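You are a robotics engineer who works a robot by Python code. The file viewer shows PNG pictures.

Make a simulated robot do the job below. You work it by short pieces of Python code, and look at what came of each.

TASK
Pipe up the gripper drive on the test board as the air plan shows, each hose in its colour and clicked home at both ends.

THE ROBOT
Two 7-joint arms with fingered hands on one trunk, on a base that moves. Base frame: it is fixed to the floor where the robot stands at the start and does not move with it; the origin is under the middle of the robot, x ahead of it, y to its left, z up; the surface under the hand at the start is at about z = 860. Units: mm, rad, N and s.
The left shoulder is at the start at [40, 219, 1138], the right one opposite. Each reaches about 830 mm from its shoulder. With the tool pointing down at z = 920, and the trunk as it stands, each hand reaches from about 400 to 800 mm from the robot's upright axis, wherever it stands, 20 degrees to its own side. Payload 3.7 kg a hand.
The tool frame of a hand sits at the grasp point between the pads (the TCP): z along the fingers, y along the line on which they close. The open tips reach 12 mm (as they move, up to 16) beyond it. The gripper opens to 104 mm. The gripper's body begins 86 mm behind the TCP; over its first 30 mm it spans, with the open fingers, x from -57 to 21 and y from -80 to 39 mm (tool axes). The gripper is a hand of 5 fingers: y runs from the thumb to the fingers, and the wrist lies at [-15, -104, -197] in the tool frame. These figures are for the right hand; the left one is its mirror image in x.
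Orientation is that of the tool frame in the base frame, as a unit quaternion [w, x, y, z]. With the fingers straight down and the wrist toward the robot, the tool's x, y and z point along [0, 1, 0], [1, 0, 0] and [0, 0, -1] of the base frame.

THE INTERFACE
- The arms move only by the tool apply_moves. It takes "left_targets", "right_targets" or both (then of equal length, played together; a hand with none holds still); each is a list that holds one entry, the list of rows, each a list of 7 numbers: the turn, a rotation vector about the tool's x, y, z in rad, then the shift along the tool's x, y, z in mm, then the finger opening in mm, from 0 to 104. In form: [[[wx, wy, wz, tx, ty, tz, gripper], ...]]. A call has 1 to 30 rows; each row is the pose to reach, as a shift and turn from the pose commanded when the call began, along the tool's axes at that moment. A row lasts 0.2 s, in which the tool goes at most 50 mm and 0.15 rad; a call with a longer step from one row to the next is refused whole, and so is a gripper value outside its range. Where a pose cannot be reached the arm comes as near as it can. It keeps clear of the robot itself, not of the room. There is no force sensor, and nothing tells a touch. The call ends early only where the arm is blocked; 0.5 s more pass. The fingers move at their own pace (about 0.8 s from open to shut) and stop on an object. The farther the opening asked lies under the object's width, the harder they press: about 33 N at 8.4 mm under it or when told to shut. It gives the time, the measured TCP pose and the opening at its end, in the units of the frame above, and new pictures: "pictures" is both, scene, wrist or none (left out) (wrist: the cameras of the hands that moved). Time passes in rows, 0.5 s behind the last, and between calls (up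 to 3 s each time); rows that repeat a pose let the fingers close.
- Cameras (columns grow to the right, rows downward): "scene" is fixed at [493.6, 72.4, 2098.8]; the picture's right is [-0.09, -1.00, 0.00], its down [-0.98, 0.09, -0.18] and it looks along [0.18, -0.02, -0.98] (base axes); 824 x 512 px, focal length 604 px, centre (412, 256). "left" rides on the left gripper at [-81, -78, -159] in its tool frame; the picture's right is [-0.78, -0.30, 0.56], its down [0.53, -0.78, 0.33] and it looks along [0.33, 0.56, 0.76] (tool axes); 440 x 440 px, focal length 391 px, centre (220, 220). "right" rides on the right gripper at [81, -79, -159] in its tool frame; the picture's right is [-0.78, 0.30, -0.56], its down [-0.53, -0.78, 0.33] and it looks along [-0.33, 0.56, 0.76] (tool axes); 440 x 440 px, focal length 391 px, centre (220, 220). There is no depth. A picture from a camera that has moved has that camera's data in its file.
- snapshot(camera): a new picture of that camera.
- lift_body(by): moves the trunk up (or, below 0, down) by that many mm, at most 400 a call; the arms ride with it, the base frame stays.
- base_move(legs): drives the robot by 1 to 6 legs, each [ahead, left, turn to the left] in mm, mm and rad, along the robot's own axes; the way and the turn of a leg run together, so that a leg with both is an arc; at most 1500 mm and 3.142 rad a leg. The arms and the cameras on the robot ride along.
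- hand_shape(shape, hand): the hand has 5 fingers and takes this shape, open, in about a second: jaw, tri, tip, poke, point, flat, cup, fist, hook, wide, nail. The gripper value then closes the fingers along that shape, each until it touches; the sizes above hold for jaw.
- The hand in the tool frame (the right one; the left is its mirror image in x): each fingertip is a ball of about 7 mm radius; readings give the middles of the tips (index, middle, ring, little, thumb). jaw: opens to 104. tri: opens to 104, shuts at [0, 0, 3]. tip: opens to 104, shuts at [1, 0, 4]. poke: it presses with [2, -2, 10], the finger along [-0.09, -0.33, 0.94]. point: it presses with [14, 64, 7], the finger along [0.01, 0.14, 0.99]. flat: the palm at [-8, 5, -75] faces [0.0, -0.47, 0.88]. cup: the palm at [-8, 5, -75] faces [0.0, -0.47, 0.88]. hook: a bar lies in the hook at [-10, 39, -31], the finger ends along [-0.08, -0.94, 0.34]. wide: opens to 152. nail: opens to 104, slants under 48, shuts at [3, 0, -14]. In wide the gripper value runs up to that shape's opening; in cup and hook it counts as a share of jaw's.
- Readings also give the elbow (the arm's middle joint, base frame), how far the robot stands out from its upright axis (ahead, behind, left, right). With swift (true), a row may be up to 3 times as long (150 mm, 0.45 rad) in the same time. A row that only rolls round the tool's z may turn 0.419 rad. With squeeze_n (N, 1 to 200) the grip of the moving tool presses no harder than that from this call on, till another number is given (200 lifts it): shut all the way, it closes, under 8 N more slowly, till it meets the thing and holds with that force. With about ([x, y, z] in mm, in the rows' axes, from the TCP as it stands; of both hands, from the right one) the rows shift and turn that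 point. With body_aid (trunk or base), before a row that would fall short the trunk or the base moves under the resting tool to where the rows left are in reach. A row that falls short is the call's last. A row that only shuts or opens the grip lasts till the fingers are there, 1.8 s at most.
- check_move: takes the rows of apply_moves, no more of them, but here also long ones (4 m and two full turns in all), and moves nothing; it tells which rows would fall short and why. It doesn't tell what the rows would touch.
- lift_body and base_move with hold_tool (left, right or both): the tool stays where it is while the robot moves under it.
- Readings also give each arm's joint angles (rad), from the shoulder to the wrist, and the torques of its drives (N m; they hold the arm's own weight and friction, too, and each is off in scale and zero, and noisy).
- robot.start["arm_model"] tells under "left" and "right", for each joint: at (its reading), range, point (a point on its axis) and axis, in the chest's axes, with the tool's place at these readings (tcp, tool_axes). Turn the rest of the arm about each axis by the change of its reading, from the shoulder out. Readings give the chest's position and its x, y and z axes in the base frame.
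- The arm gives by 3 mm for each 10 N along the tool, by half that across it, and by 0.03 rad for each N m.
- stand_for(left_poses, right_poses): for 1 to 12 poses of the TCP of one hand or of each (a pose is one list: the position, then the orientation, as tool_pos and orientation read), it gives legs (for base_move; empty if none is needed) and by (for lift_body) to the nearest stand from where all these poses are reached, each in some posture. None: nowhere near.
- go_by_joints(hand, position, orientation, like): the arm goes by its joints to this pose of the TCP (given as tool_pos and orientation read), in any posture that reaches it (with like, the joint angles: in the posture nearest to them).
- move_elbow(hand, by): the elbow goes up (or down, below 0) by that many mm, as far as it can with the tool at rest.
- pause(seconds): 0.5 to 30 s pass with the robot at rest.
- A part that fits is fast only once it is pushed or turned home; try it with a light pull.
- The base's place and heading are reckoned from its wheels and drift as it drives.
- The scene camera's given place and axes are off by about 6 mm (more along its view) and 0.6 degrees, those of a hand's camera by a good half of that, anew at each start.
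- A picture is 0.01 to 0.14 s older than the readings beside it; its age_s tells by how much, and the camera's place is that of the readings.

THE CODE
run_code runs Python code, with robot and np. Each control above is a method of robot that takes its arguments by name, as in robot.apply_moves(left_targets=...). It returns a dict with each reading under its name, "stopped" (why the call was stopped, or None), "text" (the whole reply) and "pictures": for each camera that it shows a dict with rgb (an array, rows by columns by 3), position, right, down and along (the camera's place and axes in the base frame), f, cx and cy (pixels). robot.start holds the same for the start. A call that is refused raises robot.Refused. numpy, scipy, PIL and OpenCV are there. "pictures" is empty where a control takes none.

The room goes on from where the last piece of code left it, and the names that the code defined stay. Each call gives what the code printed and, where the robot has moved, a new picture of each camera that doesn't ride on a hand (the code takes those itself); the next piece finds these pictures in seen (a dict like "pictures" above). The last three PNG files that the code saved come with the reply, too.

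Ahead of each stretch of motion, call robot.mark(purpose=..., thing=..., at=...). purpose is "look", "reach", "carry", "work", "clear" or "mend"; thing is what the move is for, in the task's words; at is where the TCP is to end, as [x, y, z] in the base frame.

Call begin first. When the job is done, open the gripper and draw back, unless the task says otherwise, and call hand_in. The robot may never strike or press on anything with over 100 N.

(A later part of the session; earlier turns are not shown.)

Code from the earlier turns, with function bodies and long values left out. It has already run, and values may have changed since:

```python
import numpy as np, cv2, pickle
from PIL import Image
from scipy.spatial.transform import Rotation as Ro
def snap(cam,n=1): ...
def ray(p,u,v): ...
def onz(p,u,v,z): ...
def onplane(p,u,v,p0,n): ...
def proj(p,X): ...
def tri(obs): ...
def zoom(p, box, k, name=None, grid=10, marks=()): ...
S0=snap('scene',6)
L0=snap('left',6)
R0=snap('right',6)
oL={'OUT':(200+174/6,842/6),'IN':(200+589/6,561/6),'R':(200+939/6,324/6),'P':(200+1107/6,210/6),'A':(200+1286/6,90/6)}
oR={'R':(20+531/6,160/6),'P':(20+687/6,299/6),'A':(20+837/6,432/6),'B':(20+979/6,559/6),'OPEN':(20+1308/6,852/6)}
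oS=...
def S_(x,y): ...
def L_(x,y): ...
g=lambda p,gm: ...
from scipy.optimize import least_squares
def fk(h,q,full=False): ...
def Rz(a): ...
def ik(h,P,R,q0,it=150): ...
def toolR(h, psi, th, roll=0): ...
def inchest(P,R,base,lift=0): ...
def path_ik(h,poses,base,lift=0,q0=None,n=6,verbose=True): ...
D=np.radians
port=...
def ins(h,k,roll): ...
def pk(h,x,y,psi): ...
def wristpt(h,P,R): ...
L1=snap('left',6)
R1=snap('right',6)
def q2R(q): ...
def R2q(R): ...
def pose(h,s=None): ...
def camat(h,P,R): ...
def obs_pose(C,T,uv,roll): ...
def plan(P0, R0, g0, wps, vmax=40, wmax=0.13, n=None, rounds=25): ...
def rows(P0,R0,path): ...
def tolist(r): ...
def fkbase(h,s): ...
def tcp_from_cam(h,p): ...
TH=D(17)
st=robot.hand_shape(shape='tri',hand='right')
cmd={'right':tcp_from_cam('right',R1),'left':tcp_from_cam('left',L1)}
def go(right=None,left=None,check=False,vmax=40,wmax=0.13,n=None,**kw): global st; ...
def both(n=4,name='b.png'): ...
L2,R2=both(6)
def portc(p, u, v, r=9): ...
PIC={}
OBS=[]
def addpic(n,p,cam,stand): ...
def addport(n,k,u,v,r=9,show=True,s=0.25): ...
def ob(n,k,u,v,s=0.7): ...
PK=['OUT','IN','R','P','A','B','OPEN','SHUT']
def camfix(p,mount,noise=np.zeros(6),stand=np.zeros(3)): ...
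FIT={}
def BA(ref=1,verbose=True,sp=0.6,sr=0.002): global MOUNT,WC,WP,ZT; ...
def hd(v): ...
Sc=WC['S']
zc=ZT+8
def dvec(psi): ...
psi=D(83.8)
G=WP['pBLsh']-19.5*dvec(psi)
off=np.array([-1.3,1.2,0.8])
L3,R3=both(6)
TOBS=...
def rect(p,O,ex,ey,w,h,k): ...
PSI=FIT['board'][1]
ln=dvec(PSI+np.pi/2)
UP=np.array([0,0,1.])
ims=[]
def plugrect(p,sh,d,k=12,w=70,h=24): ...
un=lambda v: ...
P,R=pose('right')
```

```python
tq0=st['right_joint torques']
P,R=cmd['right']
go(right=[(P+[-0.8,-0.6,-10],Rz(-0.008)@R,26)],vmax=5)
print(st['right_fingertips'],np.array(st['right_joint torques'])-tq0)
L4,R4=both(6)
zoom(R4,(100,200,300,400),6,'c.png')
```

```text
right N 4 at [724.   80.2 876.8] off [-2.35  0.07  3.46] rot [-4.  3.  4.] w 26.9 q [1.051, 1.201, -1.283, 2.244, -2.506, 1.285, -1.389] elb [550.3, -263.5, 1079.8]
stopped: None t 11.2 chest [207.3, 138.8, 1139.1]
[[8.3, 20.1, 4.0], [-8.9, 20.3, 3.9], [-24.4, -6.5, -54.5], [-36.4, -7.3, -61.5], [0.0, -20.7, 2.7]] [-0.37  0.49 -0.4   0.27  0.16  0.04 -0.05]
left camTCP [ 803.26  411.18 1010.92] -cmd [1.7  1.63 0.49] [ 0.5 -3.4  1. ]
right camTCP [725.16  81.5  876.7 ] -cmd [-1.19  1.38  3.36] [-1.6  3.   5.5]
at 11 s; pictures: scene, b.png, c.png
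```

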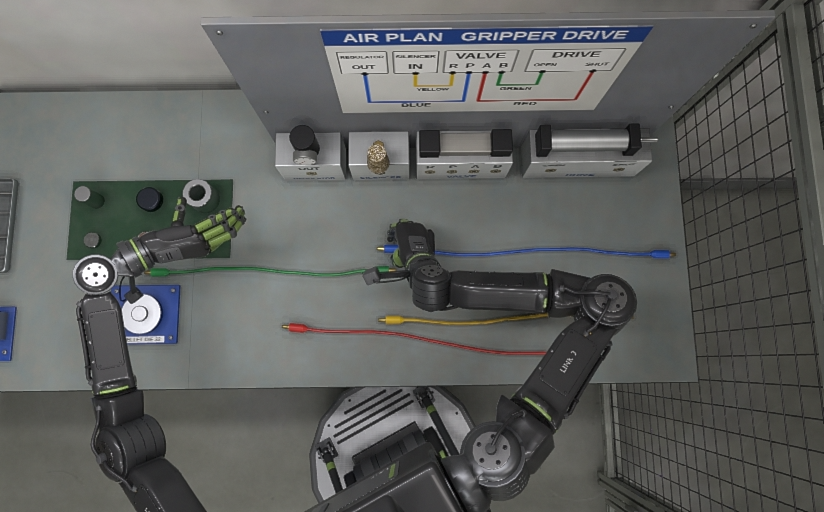

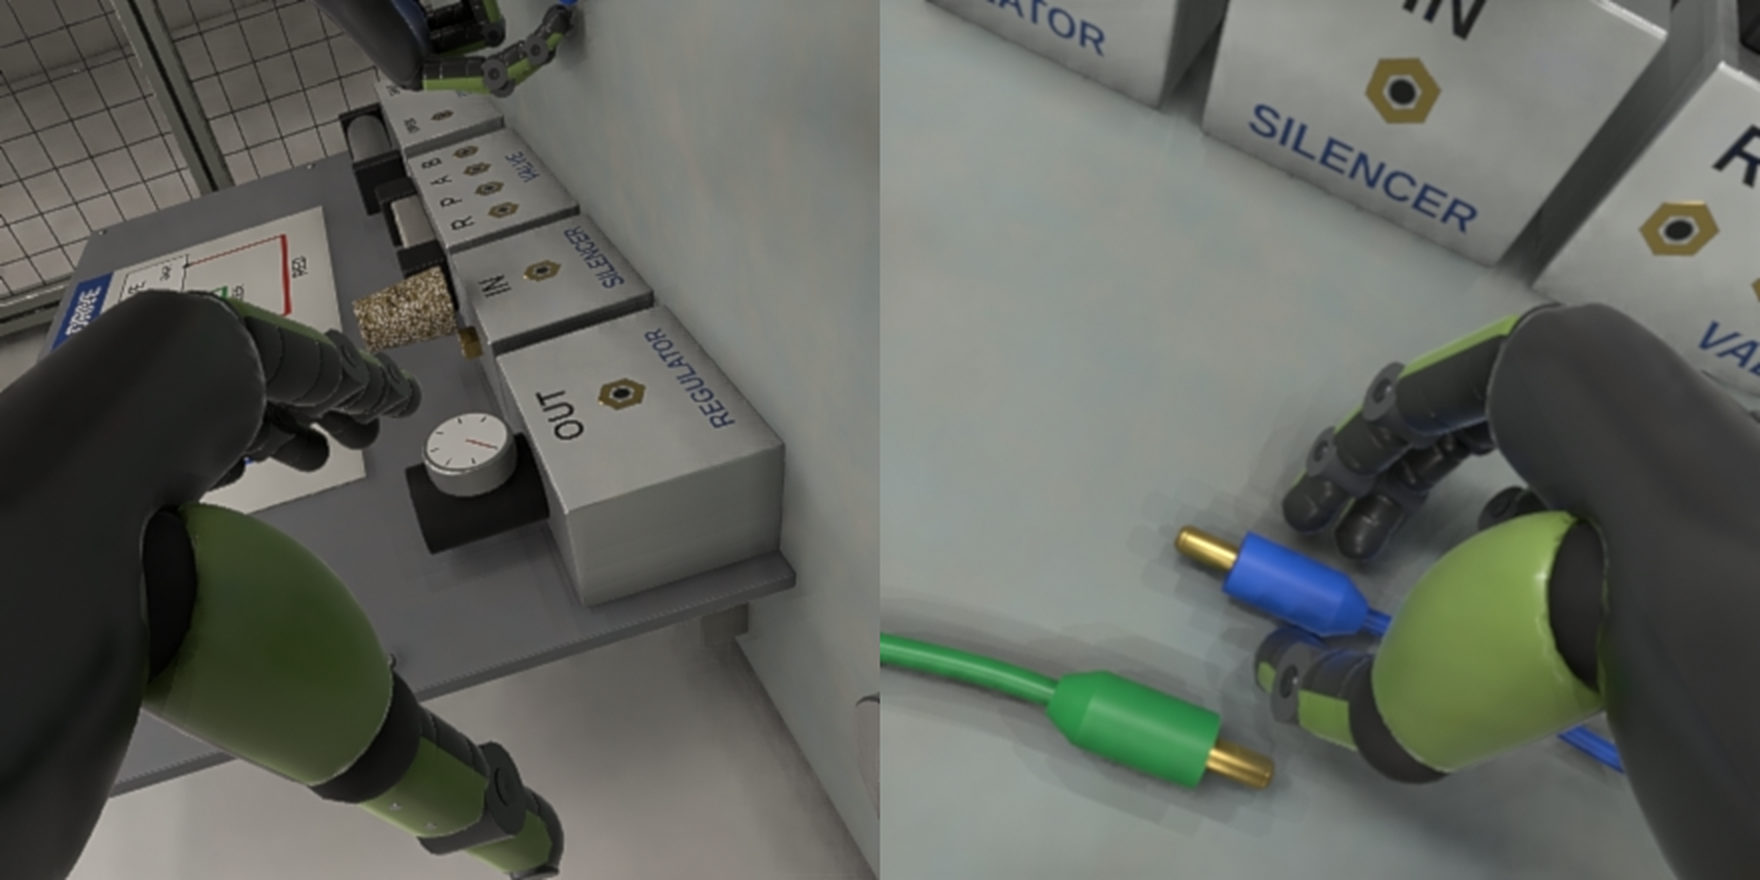

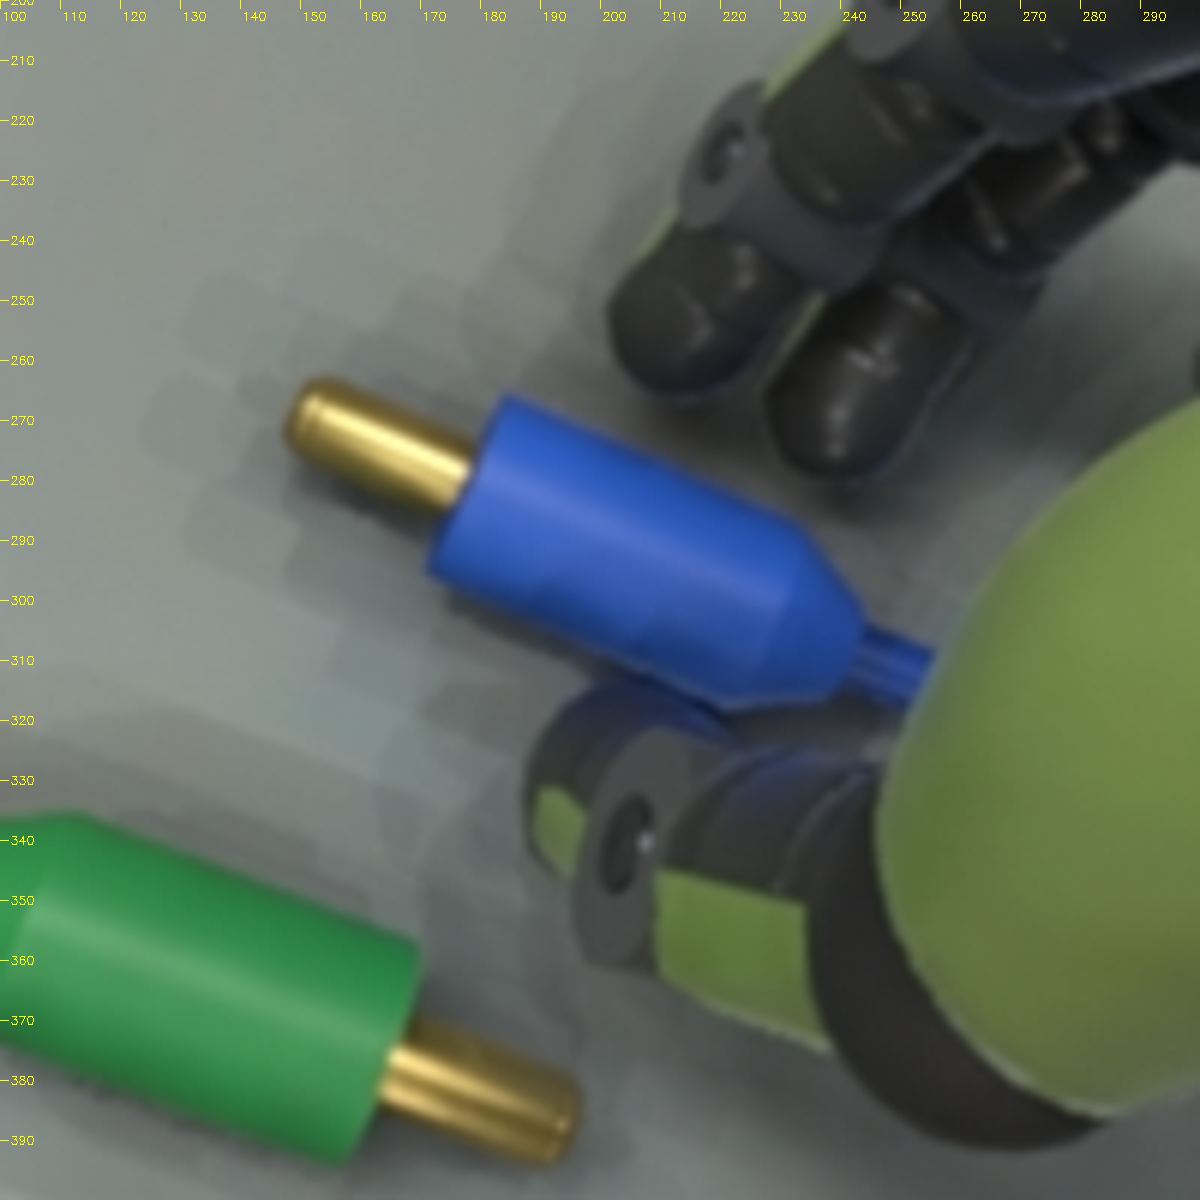

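```python
P,R=cmd['right']
go(right=[(P+[0,0,1.3],R,12),(P+[0,0,1.5],R,0)],n=4)
print(st['right_fingertips'])
L5,R5=both(6)
zoom(R5,(100,200,300,400),6,'c.png')
```

```text
right N 4 at [725.7  80.6 878.2] off [-0.65  0.47  3.36] rot [ 3. -2.  4.] w 12.5 q [1.052, 1.203, -1.279, 2.246, -2.506, 1.285, -1.388] elb [550.8, -265.1, 1081.2]
stopped: None t 12.7 chest [207.0, 138.7, 1139.2]
[[8.0, 9.7, 3.5], [-8.9, 12.7, 3.5], [-24.9, -5.7, -62.9], [-37.5, -7.0, -68.5], [1.0, -11.2, 0.4]]
left camTCP [ 803.15  411.06 1010.92] -cmd [1.59 1.52 0.49] [ 0.6 -3.5  0.9]
right camTCP [725.5   81.33 877.94] -cmd [-0.85  1.21  3.1 ] [ 2.2 -0.8  4.8]
at 13 s; pictures: scene, b.png, c.png
```

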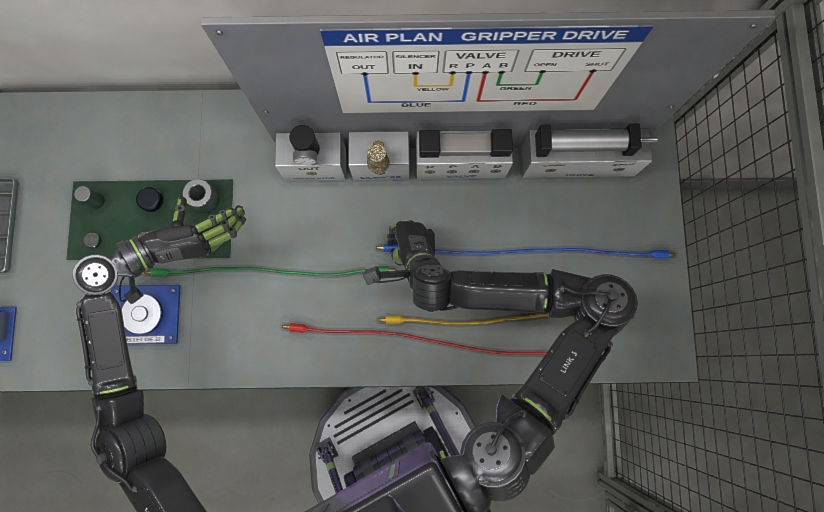

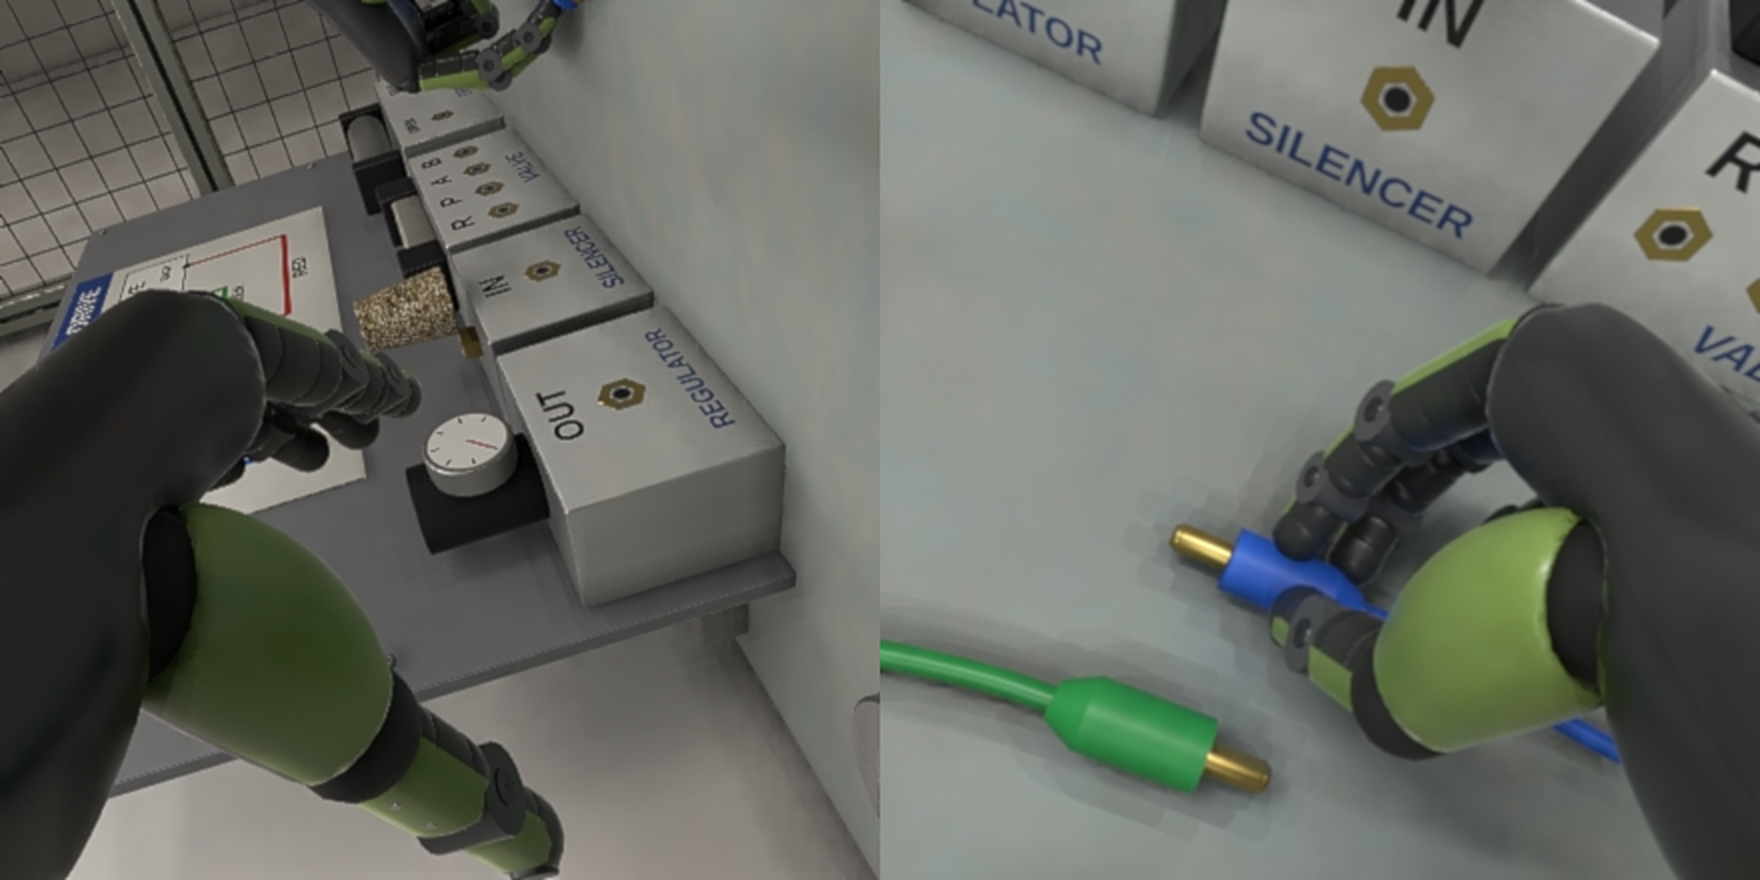

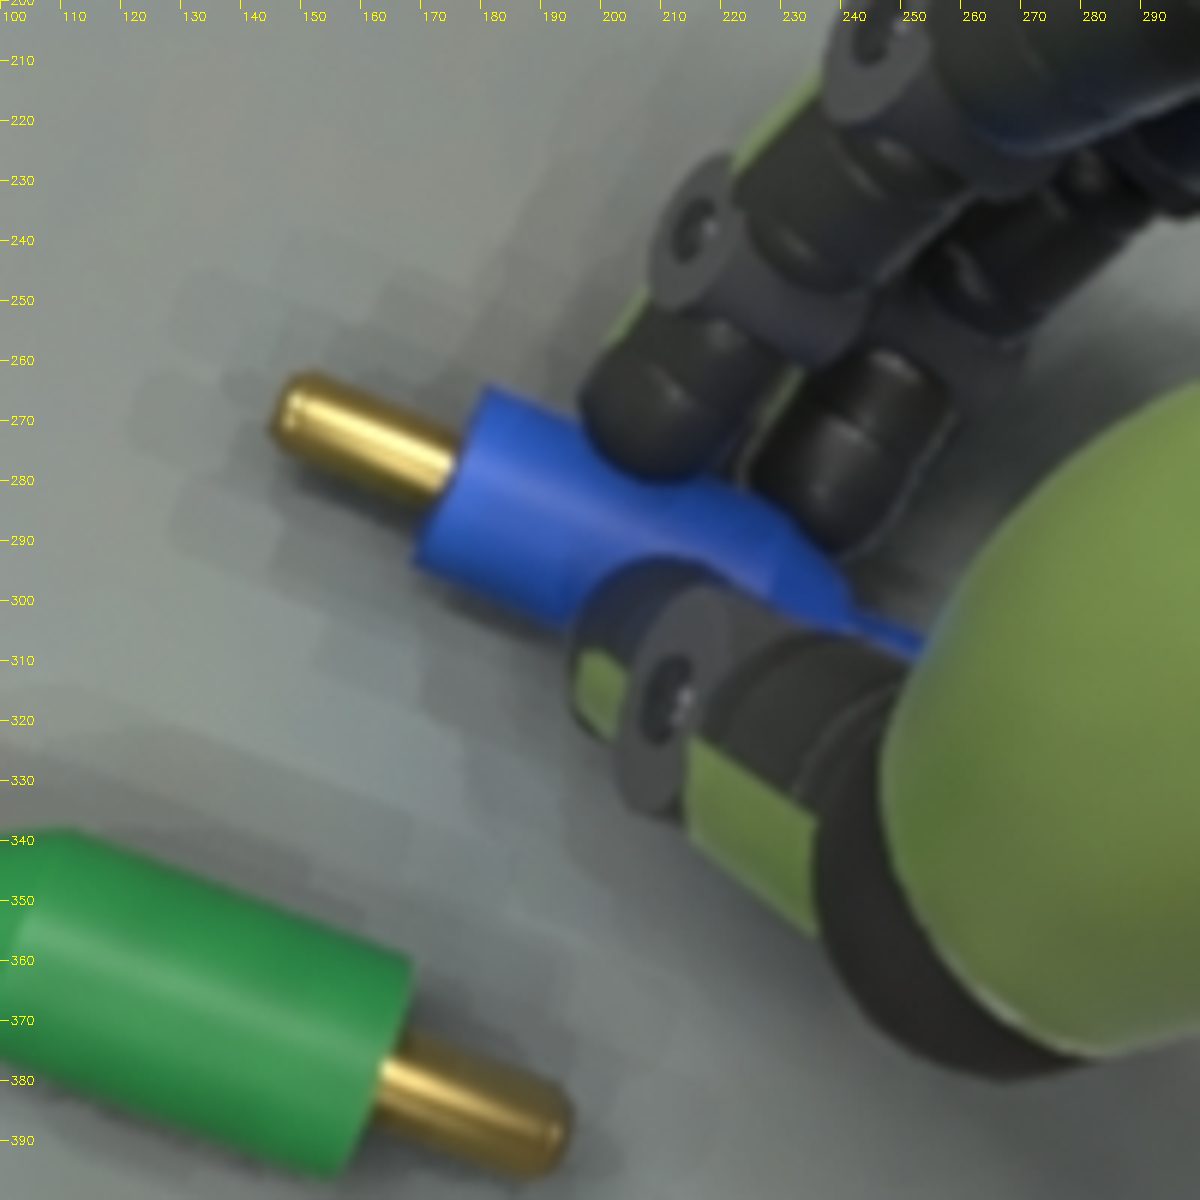

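```python
ZT=863.5
TIPS=np.array([[8,15,4],[-8.5,15.3,3.9],[0.2,-15.7,3.]])
for ro in (0,-6,-9,-12):
    R=toolR('right',D(83.5),TH,D(ro));print(ro,(TIPS@R.T)[:,2])
ROLL=D(-9)
Rg=toolR('right',D(83.3),TH,ROLL)
zt=(TIPS@Rg.T)[:,2].min()
P,R=cmd['right']
Pg=P.copy();Pg[2]=ZT+7-zt-1.0-1.2   # actual sits 1 mm over the command; press 1.2 mm
mid=Rg@np.array([0,0,4.]);old=R@np.array([0,0,4.]);Pg[:2]+= (old-mid)[:2]
print(P,Pg)
robot.mark(purpose="mend",thing="blue hose, left plug",at=[float(v) for v in Pg])
go(right=[(P+[0,0,1],R,24,1),(Pg+[0,0,1.5],Rg,24),(Pg,Rg,22,1)],wmax=0.06)
print(st['right_fingertips'])
go(right=[(Pg,Rg,0)],n=3)
print(st['right_fingertips'])
L5,R5=both(6)
zoom(R5,(100,200,300,400),6,'c.png')
```

```text
0 [-1.49 -6.21 -2.81]
-6 [ 0.09 -4.58 -4.44]
-9 [ 0.88 -3.74 -5.23]
-12 [ 1.66 -2.9  -6.01]
[726.35  80.13 874.84] [725.76  80.2  873.53]
right N 7 at [725.4  80.5 875. ] off [-0.36  0.3   1.47] rot [0. 2. 3.] w 22.1 q [0.991, 1.196, -1.318, 2.311, -2.761, 1.323, -1.299] elb [546.6, -265.9, 1069.9]
stopped: None t 14.6 chest [207.1, 138.9, 1139.2]
[[8.4, 18.1, 3.5], [-8.4, 18.0, 3.9], [-24.9, -6.1, -57.6], [-35.5, -8.9, -62.5], [2.3, -16.9, 2.3]]
right N 3 at [726.3  80.9 876.5] off [0.54 0.7  2.97] rot [2. 1. 3.] w 10.2 q [0.991, 1.196, -1.316, 2.313, -2.763, 1.321, -1.297] elb [546.6, -265.9, 1069.9]
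stopped: None t 16.0 chest [206.8, 138.9, 1139.2]
[[7.8, 11.1, 2.8], [-10.4, 12.7, 4.7], [-25.3, -6.3, -63.9], [-35.1, -6.7, -69.4], [0.7, -9.8, 1.2]]
left camTCP [ 803.07  411.39 1010.86] -cmd [1.51 1.85 0.43] [ 0.3 -3.5  1.1]
right camTCP [726.43  81.81 876.69] -cmd [0.67 1.62 3.16] [ 3.1 -0.4  6.7]
at 16 s; pictures: scene, b.png, c.png
```

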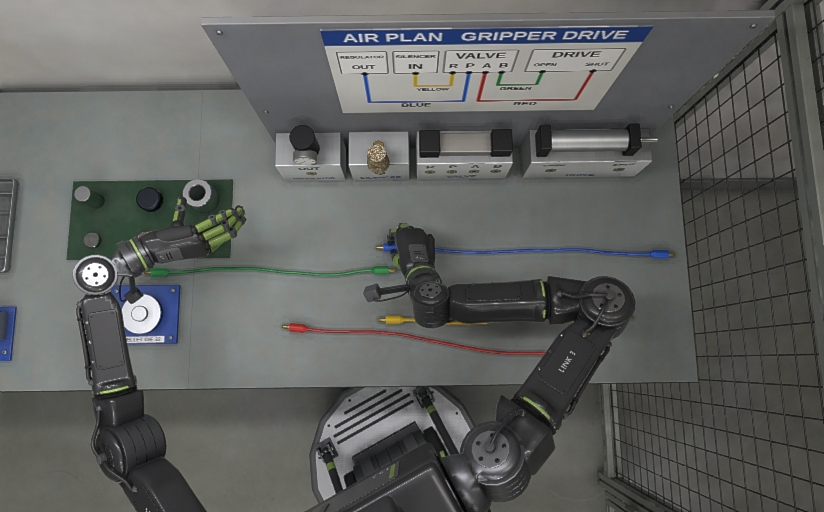

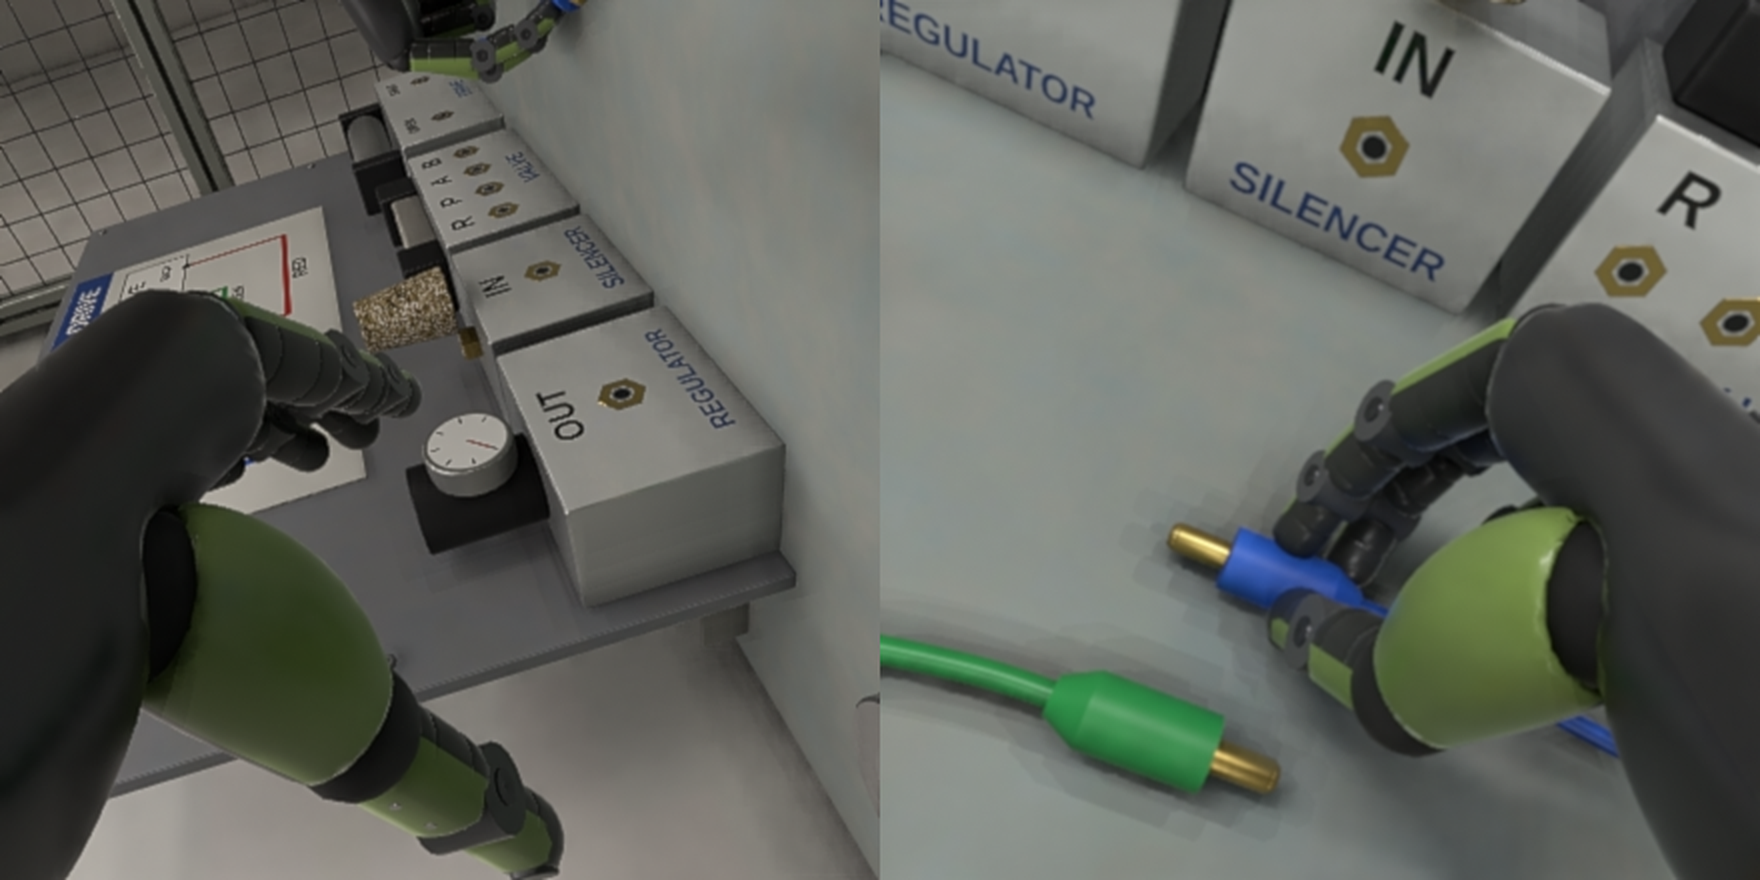

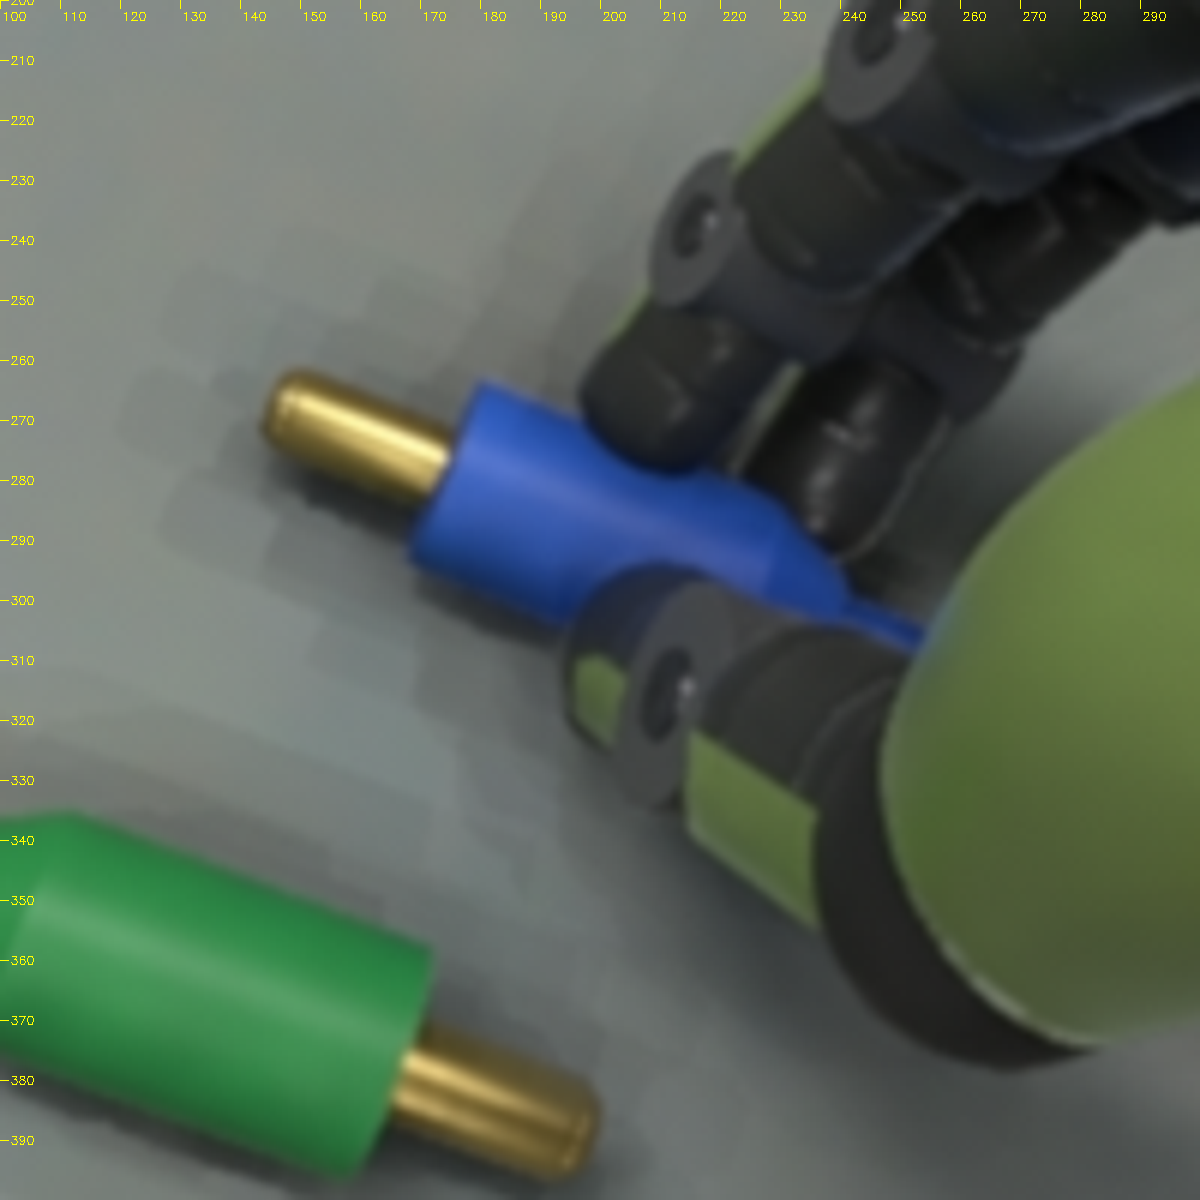

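```python
P,R=cmd['right']
robot.mark(purpose="carry",thing="blue hose, left plug",at=[742,100,918])
go(right=[(P+[0,1,12],R,0,8),(P+[16,20,44],R,0)],vmax=20)
print(st['right_fingertips'])
L6,R6=both(6)
zoom(R6,(100,200,300,400),6,'c.png');zoom(L6,(200,0,320,80),8,'a.png')
```

```text
right N 6 at [741.8 101.6 918.2] off [0.04 1.4  0.67] rot [ 0. -1.  3.] w 0.0 q [1.1, 1.126, -1.253, 2.285, -2.627, 1.415, -1.375] elb [563.6, -247.4, 1075.4]
stopped: None t 17.6 chest [207.4, 139.0, 1139.1]
[[5.3, 5.3, 3.3], [-9.0, 1.2, 2.2], [-24.8, -7.3, -58.0], [-35.4, -8.1, -64.4], [-0.8, -0.6, 0.9]]
left camTCP [ 803.26  411.28 1010.83] -cmd [1.71 1.74 0.4 ] [ 0.4 -3.3  1.1]
right camTCP [742.29 101.68 918.8 ] -cmd [0.53 1.49 1.27] [ 1.3 -2.7  6.3]
at 18 s; pictures: scene, b.png, c.png, a.png
```

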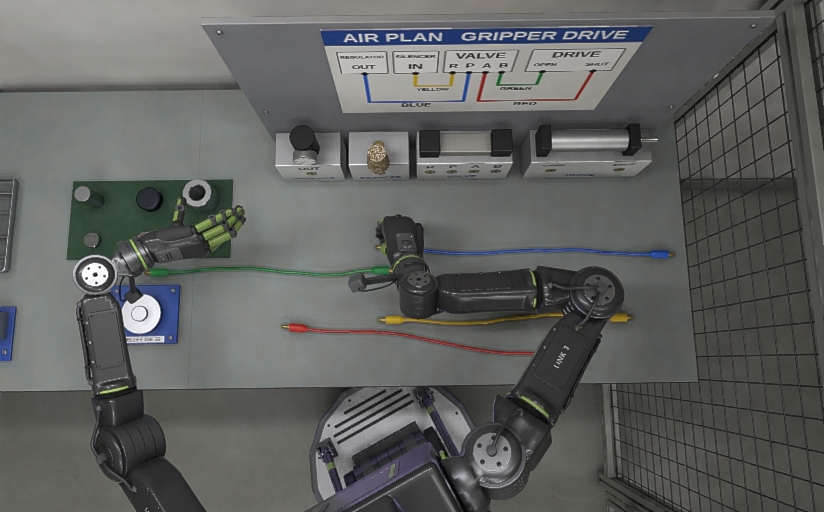

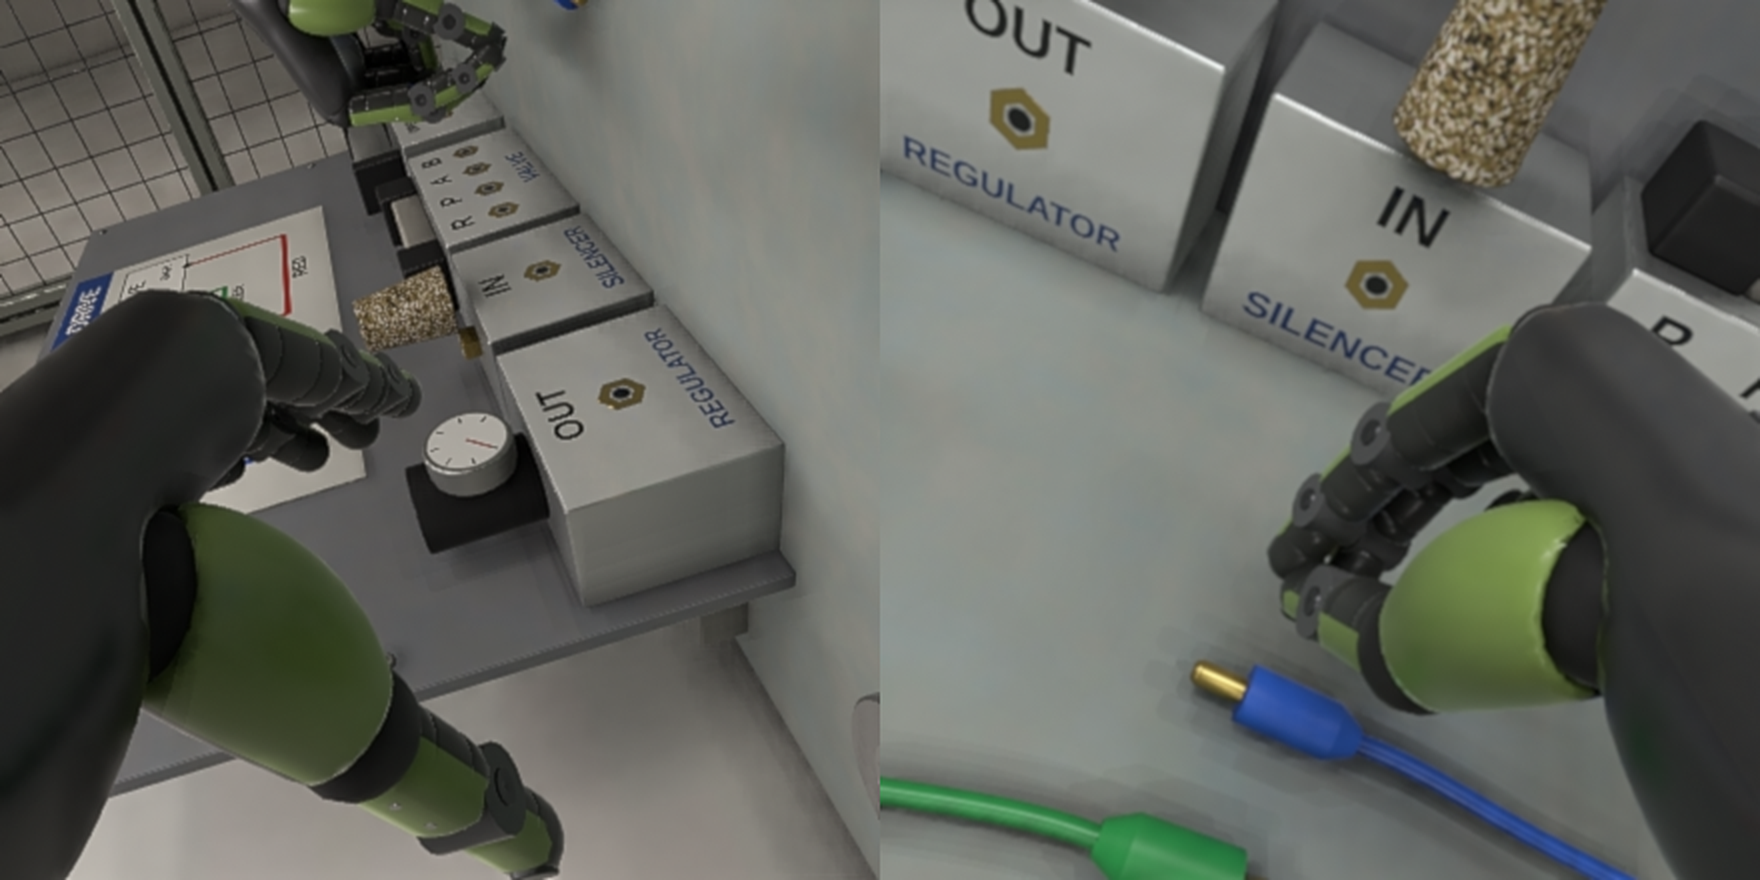

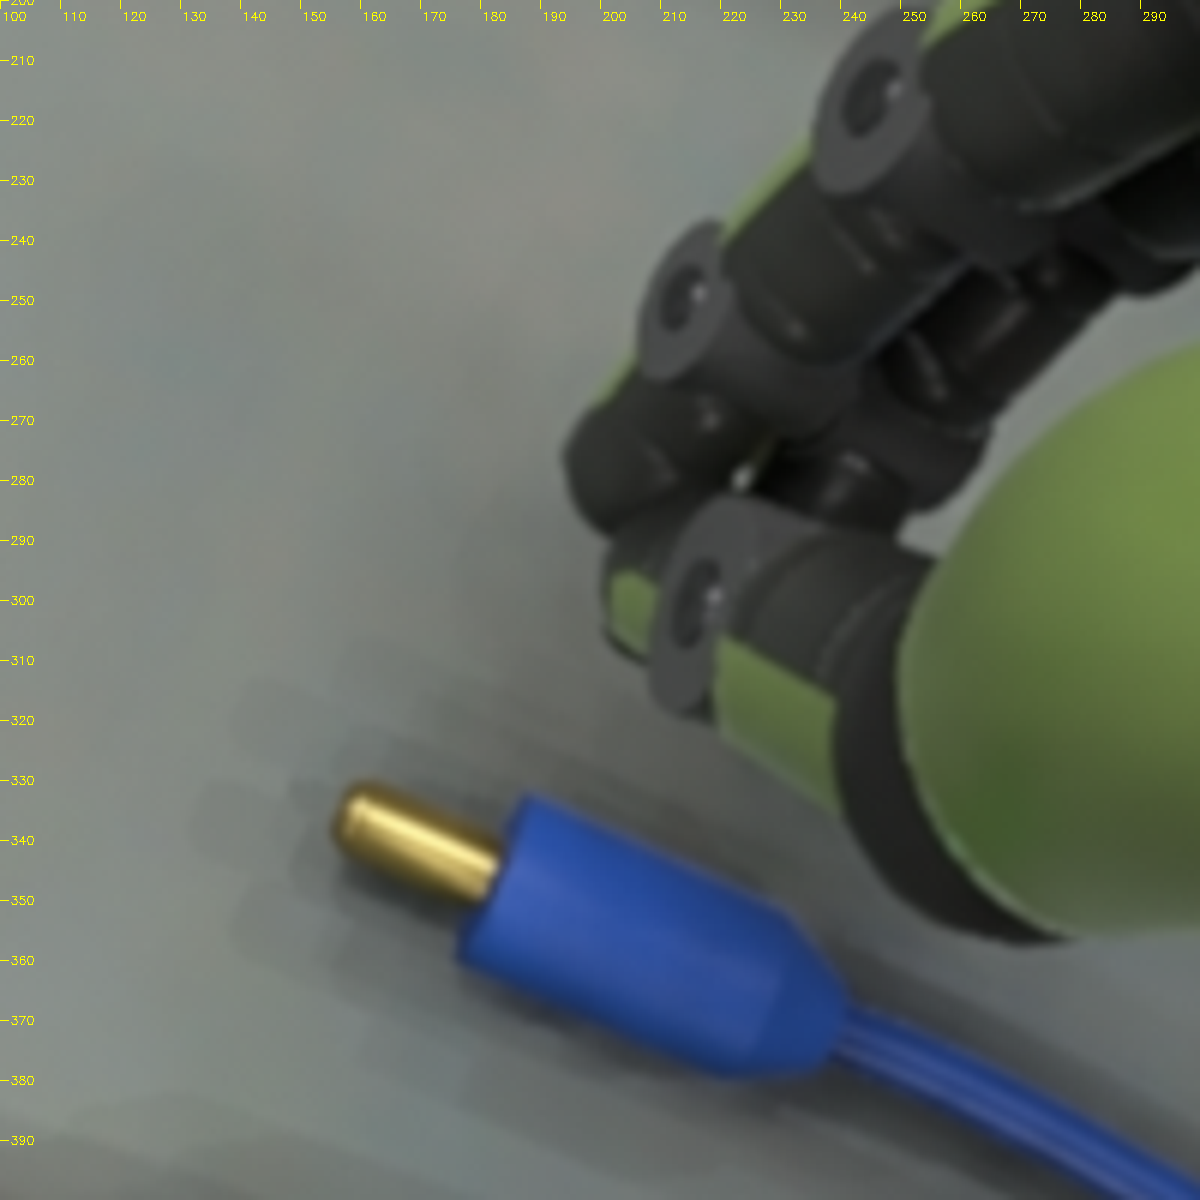

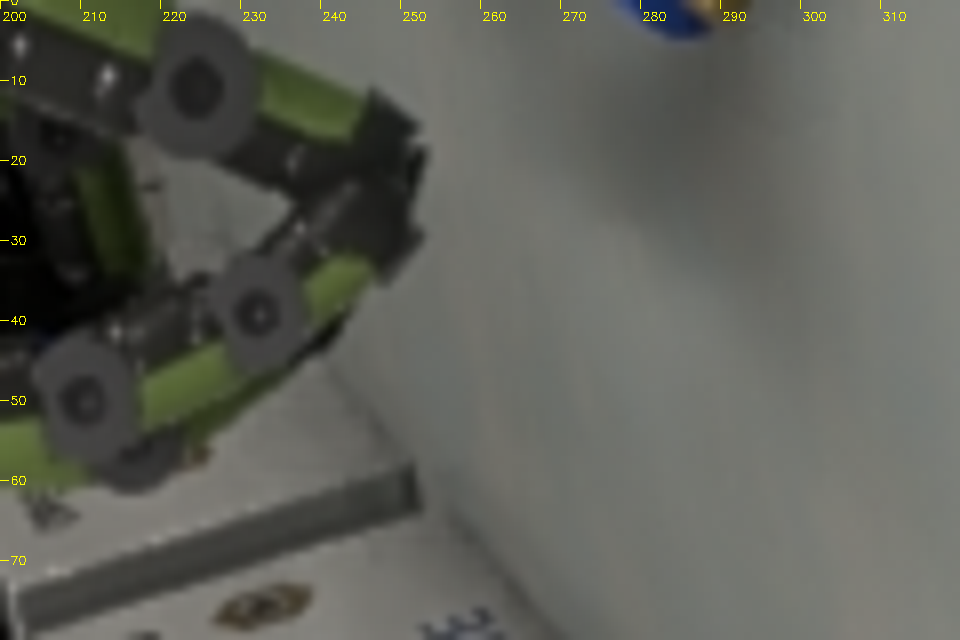

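```python
g2=lambda p:g(p,0.6)
a=[zoom(g2(L2),(190,0,290,80),8),zoom(g2(L3),(210,0,310,80),8),zoom(g2(L4),(210,0,310,80),8),zoom(g2(L5),(210,0,310,80),8)]
Image.fromarray(np.vstack([np.hstack(a[:2]),np.hstack(a[2:])])).save('a.png')
for n,p in (('R4',R4),('R5',R5),('R6',R6)): addpic(n,p,'right',1)
addport('R4','IN',(1402-880)/2,91/2,19);addport('R4','R',(1679-880)/2,229/2,19)
addport('R5','IN',(1373-880)/2,146/2,19);addport('R5','R',(1630-880)/2,271/2,19)
addport('R6','IN',(1376-880)/2,284/2,17);addport('R6','OUT',(1019-880)/2,118/2,17)
ob('R4','pBLsh',100+470/6,200+485/6,0.5);ob('R4','pGRsh',100+383/6,200+1054/6,1);ob('R5','pGRsh',100+397/6,200+1063/6,1)
ob('R6','silTL',(1275-880)/2,97/2,1);ob('R6','silTR',(1591-880)/2,247/2,1);ob('R6','regTR',(1223-880)/2,69/2,1);ob('R6','valTL',(1633-880)/2,272/2,1);ob('R6','pGRend',(1097-880)/2,835/2,1)
BA()
```

```text
R4 IN [261.   45.5] [261.33  45.37] [261.18  46.07]
R4 R [399.5 114.5] [399.82 114.2 ] [399.48 115.18]
R5 IN [246.5  73. ] [247.15  73.29] [247.04  73.84]
R5 R [375.  135.5] [375.41 135.43] [375.28 136.1 ]
R6 IN [248. 142.] [248.3  142.25] [248.22 142.75]
R6 OUT [69.5 59. ] [69.88 59.39] [69.72 59.98]
cost 26.872993291731184 318 board [869.41  -4.68 911.58] sd [1.48 0.17 1.9 ] ztab 862.9863113250962 [2.09]
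left [ 1.24 -0.13 -0.27 -0.51  2.45  0.15] sd [1.97 1.41 1.7  2.92 2.47 2.49]
right [-2.48 -2.04 -3.63 -2.35  2.92 -1.74] sd [0.77 0.82 2.08 2.74 2.6  2.33]
scene [ 1.6   0.74  3.88 -6.25  1.1   3.04] sd [5.02 5.4  3.49 4.48 4.08 3.5 ]
stand 0 [-3.49 -2.94 -0.93]
OUT [888.62 234.57 911.58]
IN [877.26  95.77 911.58]
R [868.95  -5.65 911.58]
P [865.29 -50.37 911.58]
A [861.63 -95.01 911.58]
B [ 857.98 -139.63  911.58]
OPEN [ 848.85 -251.17  911.58]
SHUT [ 837.45 -390.33  911.58]
gauge [887.46 234.27 991.43]
pBLsh [727.12 101.6  870.92]
pBLtip [729.05 117.61 871.  ]
pGRend [684.74 132.14 871.  ]
pGRsh [681.79  96.18 871.07]
regBL [894.54 297.55 862.69]
regBack [963.   291.53 960.15]
regTL [895.67 297.55 960.28]
regTR [884.43 171.12 960.78]
silBL [883.32 154.07 862.96]
silTL [883.48 153.85 960.23]
silTR [873.01  37.65 960.96]
valBL [872.86  20.51 863.06]
valTL [872.4   20.45 959.98]
valTR [ 855.95 -166.08  961.48]
L0 [ 0.04 -0.02  0.06 -0.05 -0.7   0.31]
R0 [-0.05  0.02 -0.02  0.24  0.42 -0.08]
L1 [ 0.  0. -0. -0.  0.  0.]
R1 [-0.07  0.41 -0.21  0.94  0.59  2.58]
L2 [ 0.05  0.    0.    0.62 -0.24  0.22]
R2 [-0.27 -0.3   0.6  -1.38 -0.08  0.58]
R3 [ 0.89  0.78  0.1   0.41 -1.97 -0.78]
L3 [ 0.03  0.03 -0.07  0.18  0.17  0.44]
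R4 [ 0.25 -0.17 -0.24 -0.17  0.38 -0.02]
R5 [ 0.04 -0.51  0.05 -0.61 -0.19 -1.96]
R6 [-1.02 -0.01 -0.09 -0.28  1.54 -0.42]
at 18 s; pictures: a.png
```

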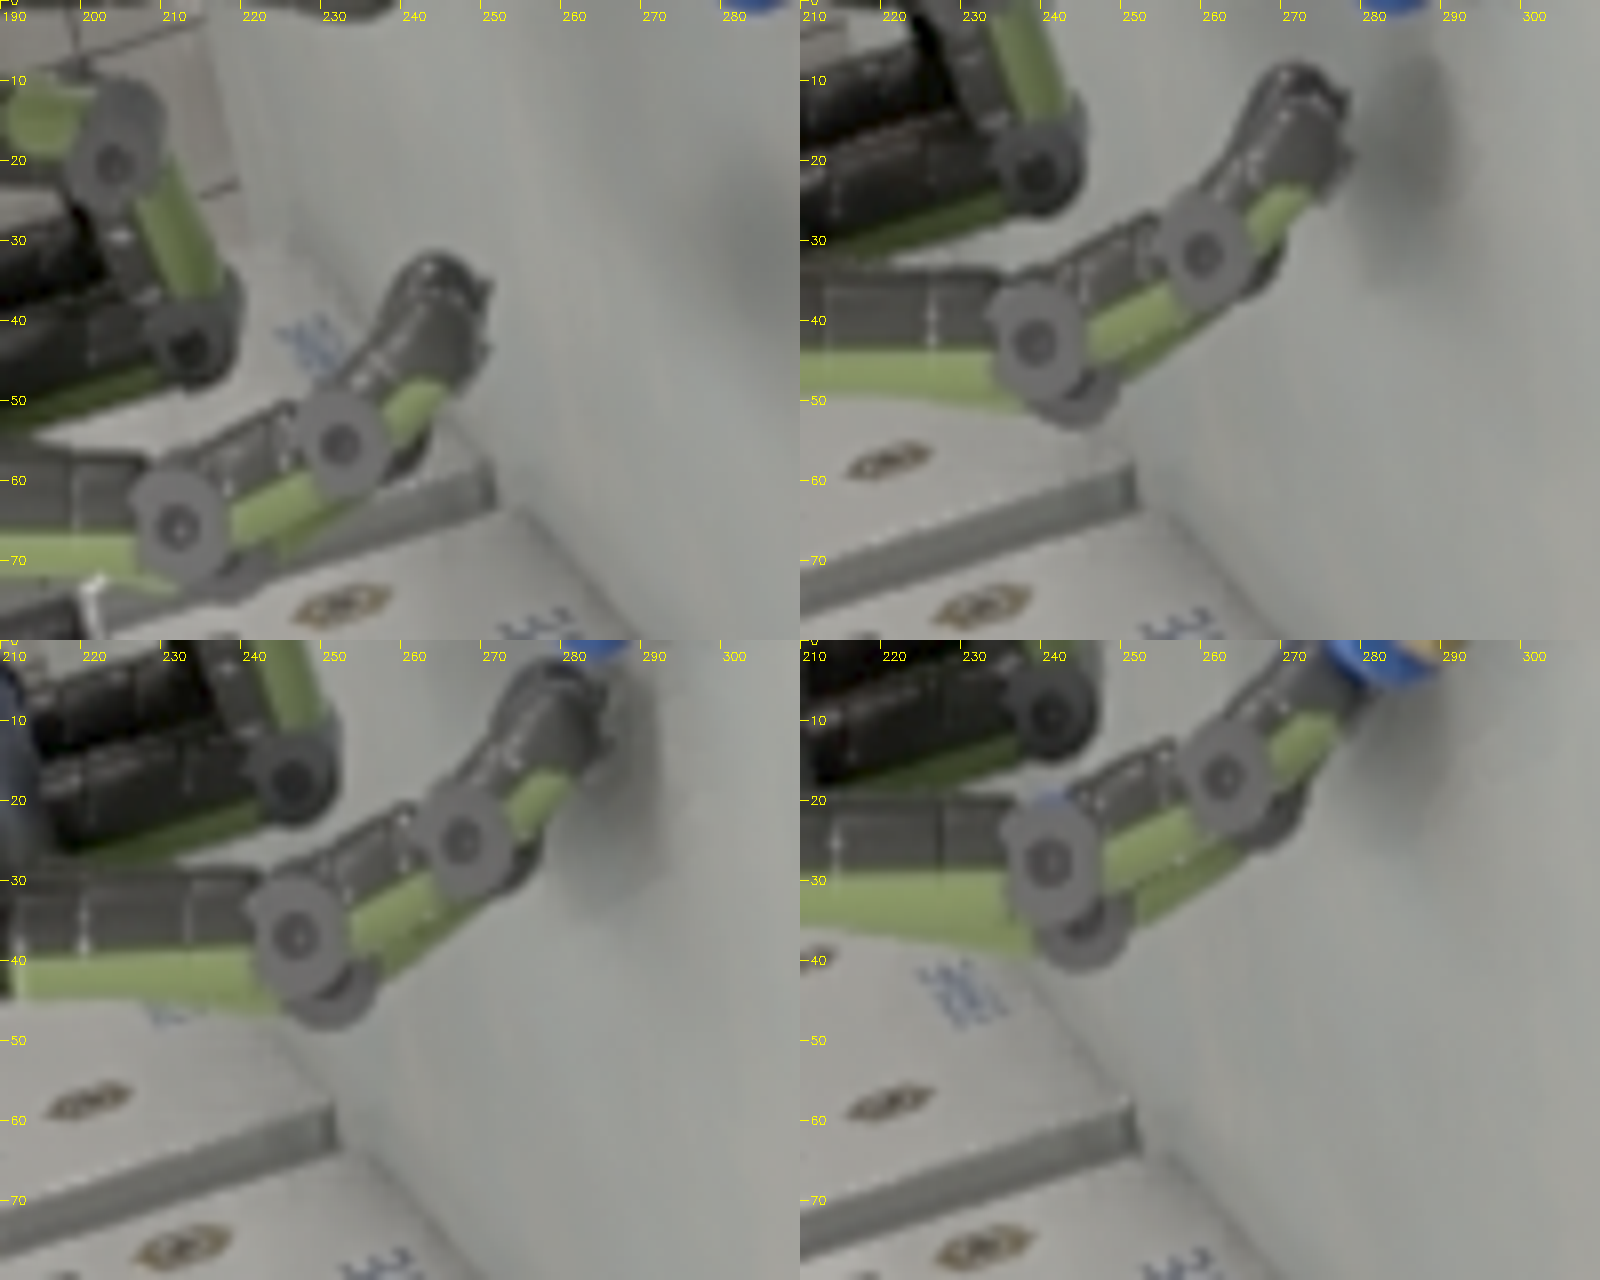

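```python
def circ(C,n,r,N=40):
    n=un(np.array(n,float));a=un(np.cross(n,[0.1,0.2,1.]));b=np.cross(n,a);t=np.linspace(0,2*np.pi,N)
    return np.array(C)+r*(np.cos(t)[:,None]*a+np.sin(t)[:,None]*b)
def draw(im,p,box,k,X,col):
    uv=(proj(p,X)-box[:2])*k;cv2.polylines(im,[np.round(uv*8).astype(np.int32)],False,col,1,cv2.LINE_AA,3)
def ball(im,p,box,k,C,r,col): draw(im,p,box,k,circ(C,C-p['position'],r),col)
def truetcp(n):
    P,R=tcp_from_cam(PIC[n]['cam'],PIC[n]['p']);x=np.array(FIT[('n',n)]);Rn=Ro.from_rotvec(x[3:]).as_matrix()
    return P+x[:3]+(Rn-np.eye(3))@(P-PIC[n]['p']['position']),Rn@R
dB=un(WP['pBLtip']-WP['pBLsh']);ims=[]
for Lp,n,tips in ((L2,'R2',[[6.8,22.5,4.1],[-8,23.5,4]]),(L3,'R3',[[7.8,22.1,4.1],[-8.2,22.2,3.6]]),(L4,'R4',[[8,20.1,4],[-8.6,20.3,3.9]]),(L5,'R5',[[7.8,10.6,3],[-9.6,12.7,4.2]])):
    box=np.array([225,0,305,60]);k=11;im=zoom(g2(Lp),box,k);p=WC['L3'];P,R=truetcp(n);print(n,P)
    for t in tips: ball(im,p,box,k,P+R@np.array(t),7,(255,0,0))
    for s in (0,-28): draw(im,p,box,k,circ(WP['pBLsh']+s*dB,dB,8),(255,255,0))
    ims.append(im)
Image.fromarray(np.vstack([np.hstack(ims[:2]),np.hstack(ims[2:])])).save('a.png')
ims=[]
for n,tips in (('R4',[[8,20.1,4],[-8.6,20.3,3.9],[0,-20.7,2.7]]),('R5',[[7.8,10.6,3],[-9.6,12.7,4.2],[.7,-10,1.2]])):
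    box=np.array([135,230,265,360]);k=7;p=WC[n];im=zoom(g2(p),box,k);P,R=truetcp(n)
    for t in tips: ball(im,p,box,k,P+R@np.array(t),7,(255,0,0))
    for s in (0,-28): draw(im,p,box,k,circ(WP['pBLsh']+s*dB,dB,8),(255,255,0))
    ims.append(im)
Image.fromarray(np.hstack(ims)).save('b.png')
```

```text
R2 [739.65  89.49 921.55]
R3 [727.19  82.28 885.3 ]
R4 [725.34  81.3  876.44]
R5 [726.42  81.   876.78]
at 18 s; pictures: a.png, b.png
```

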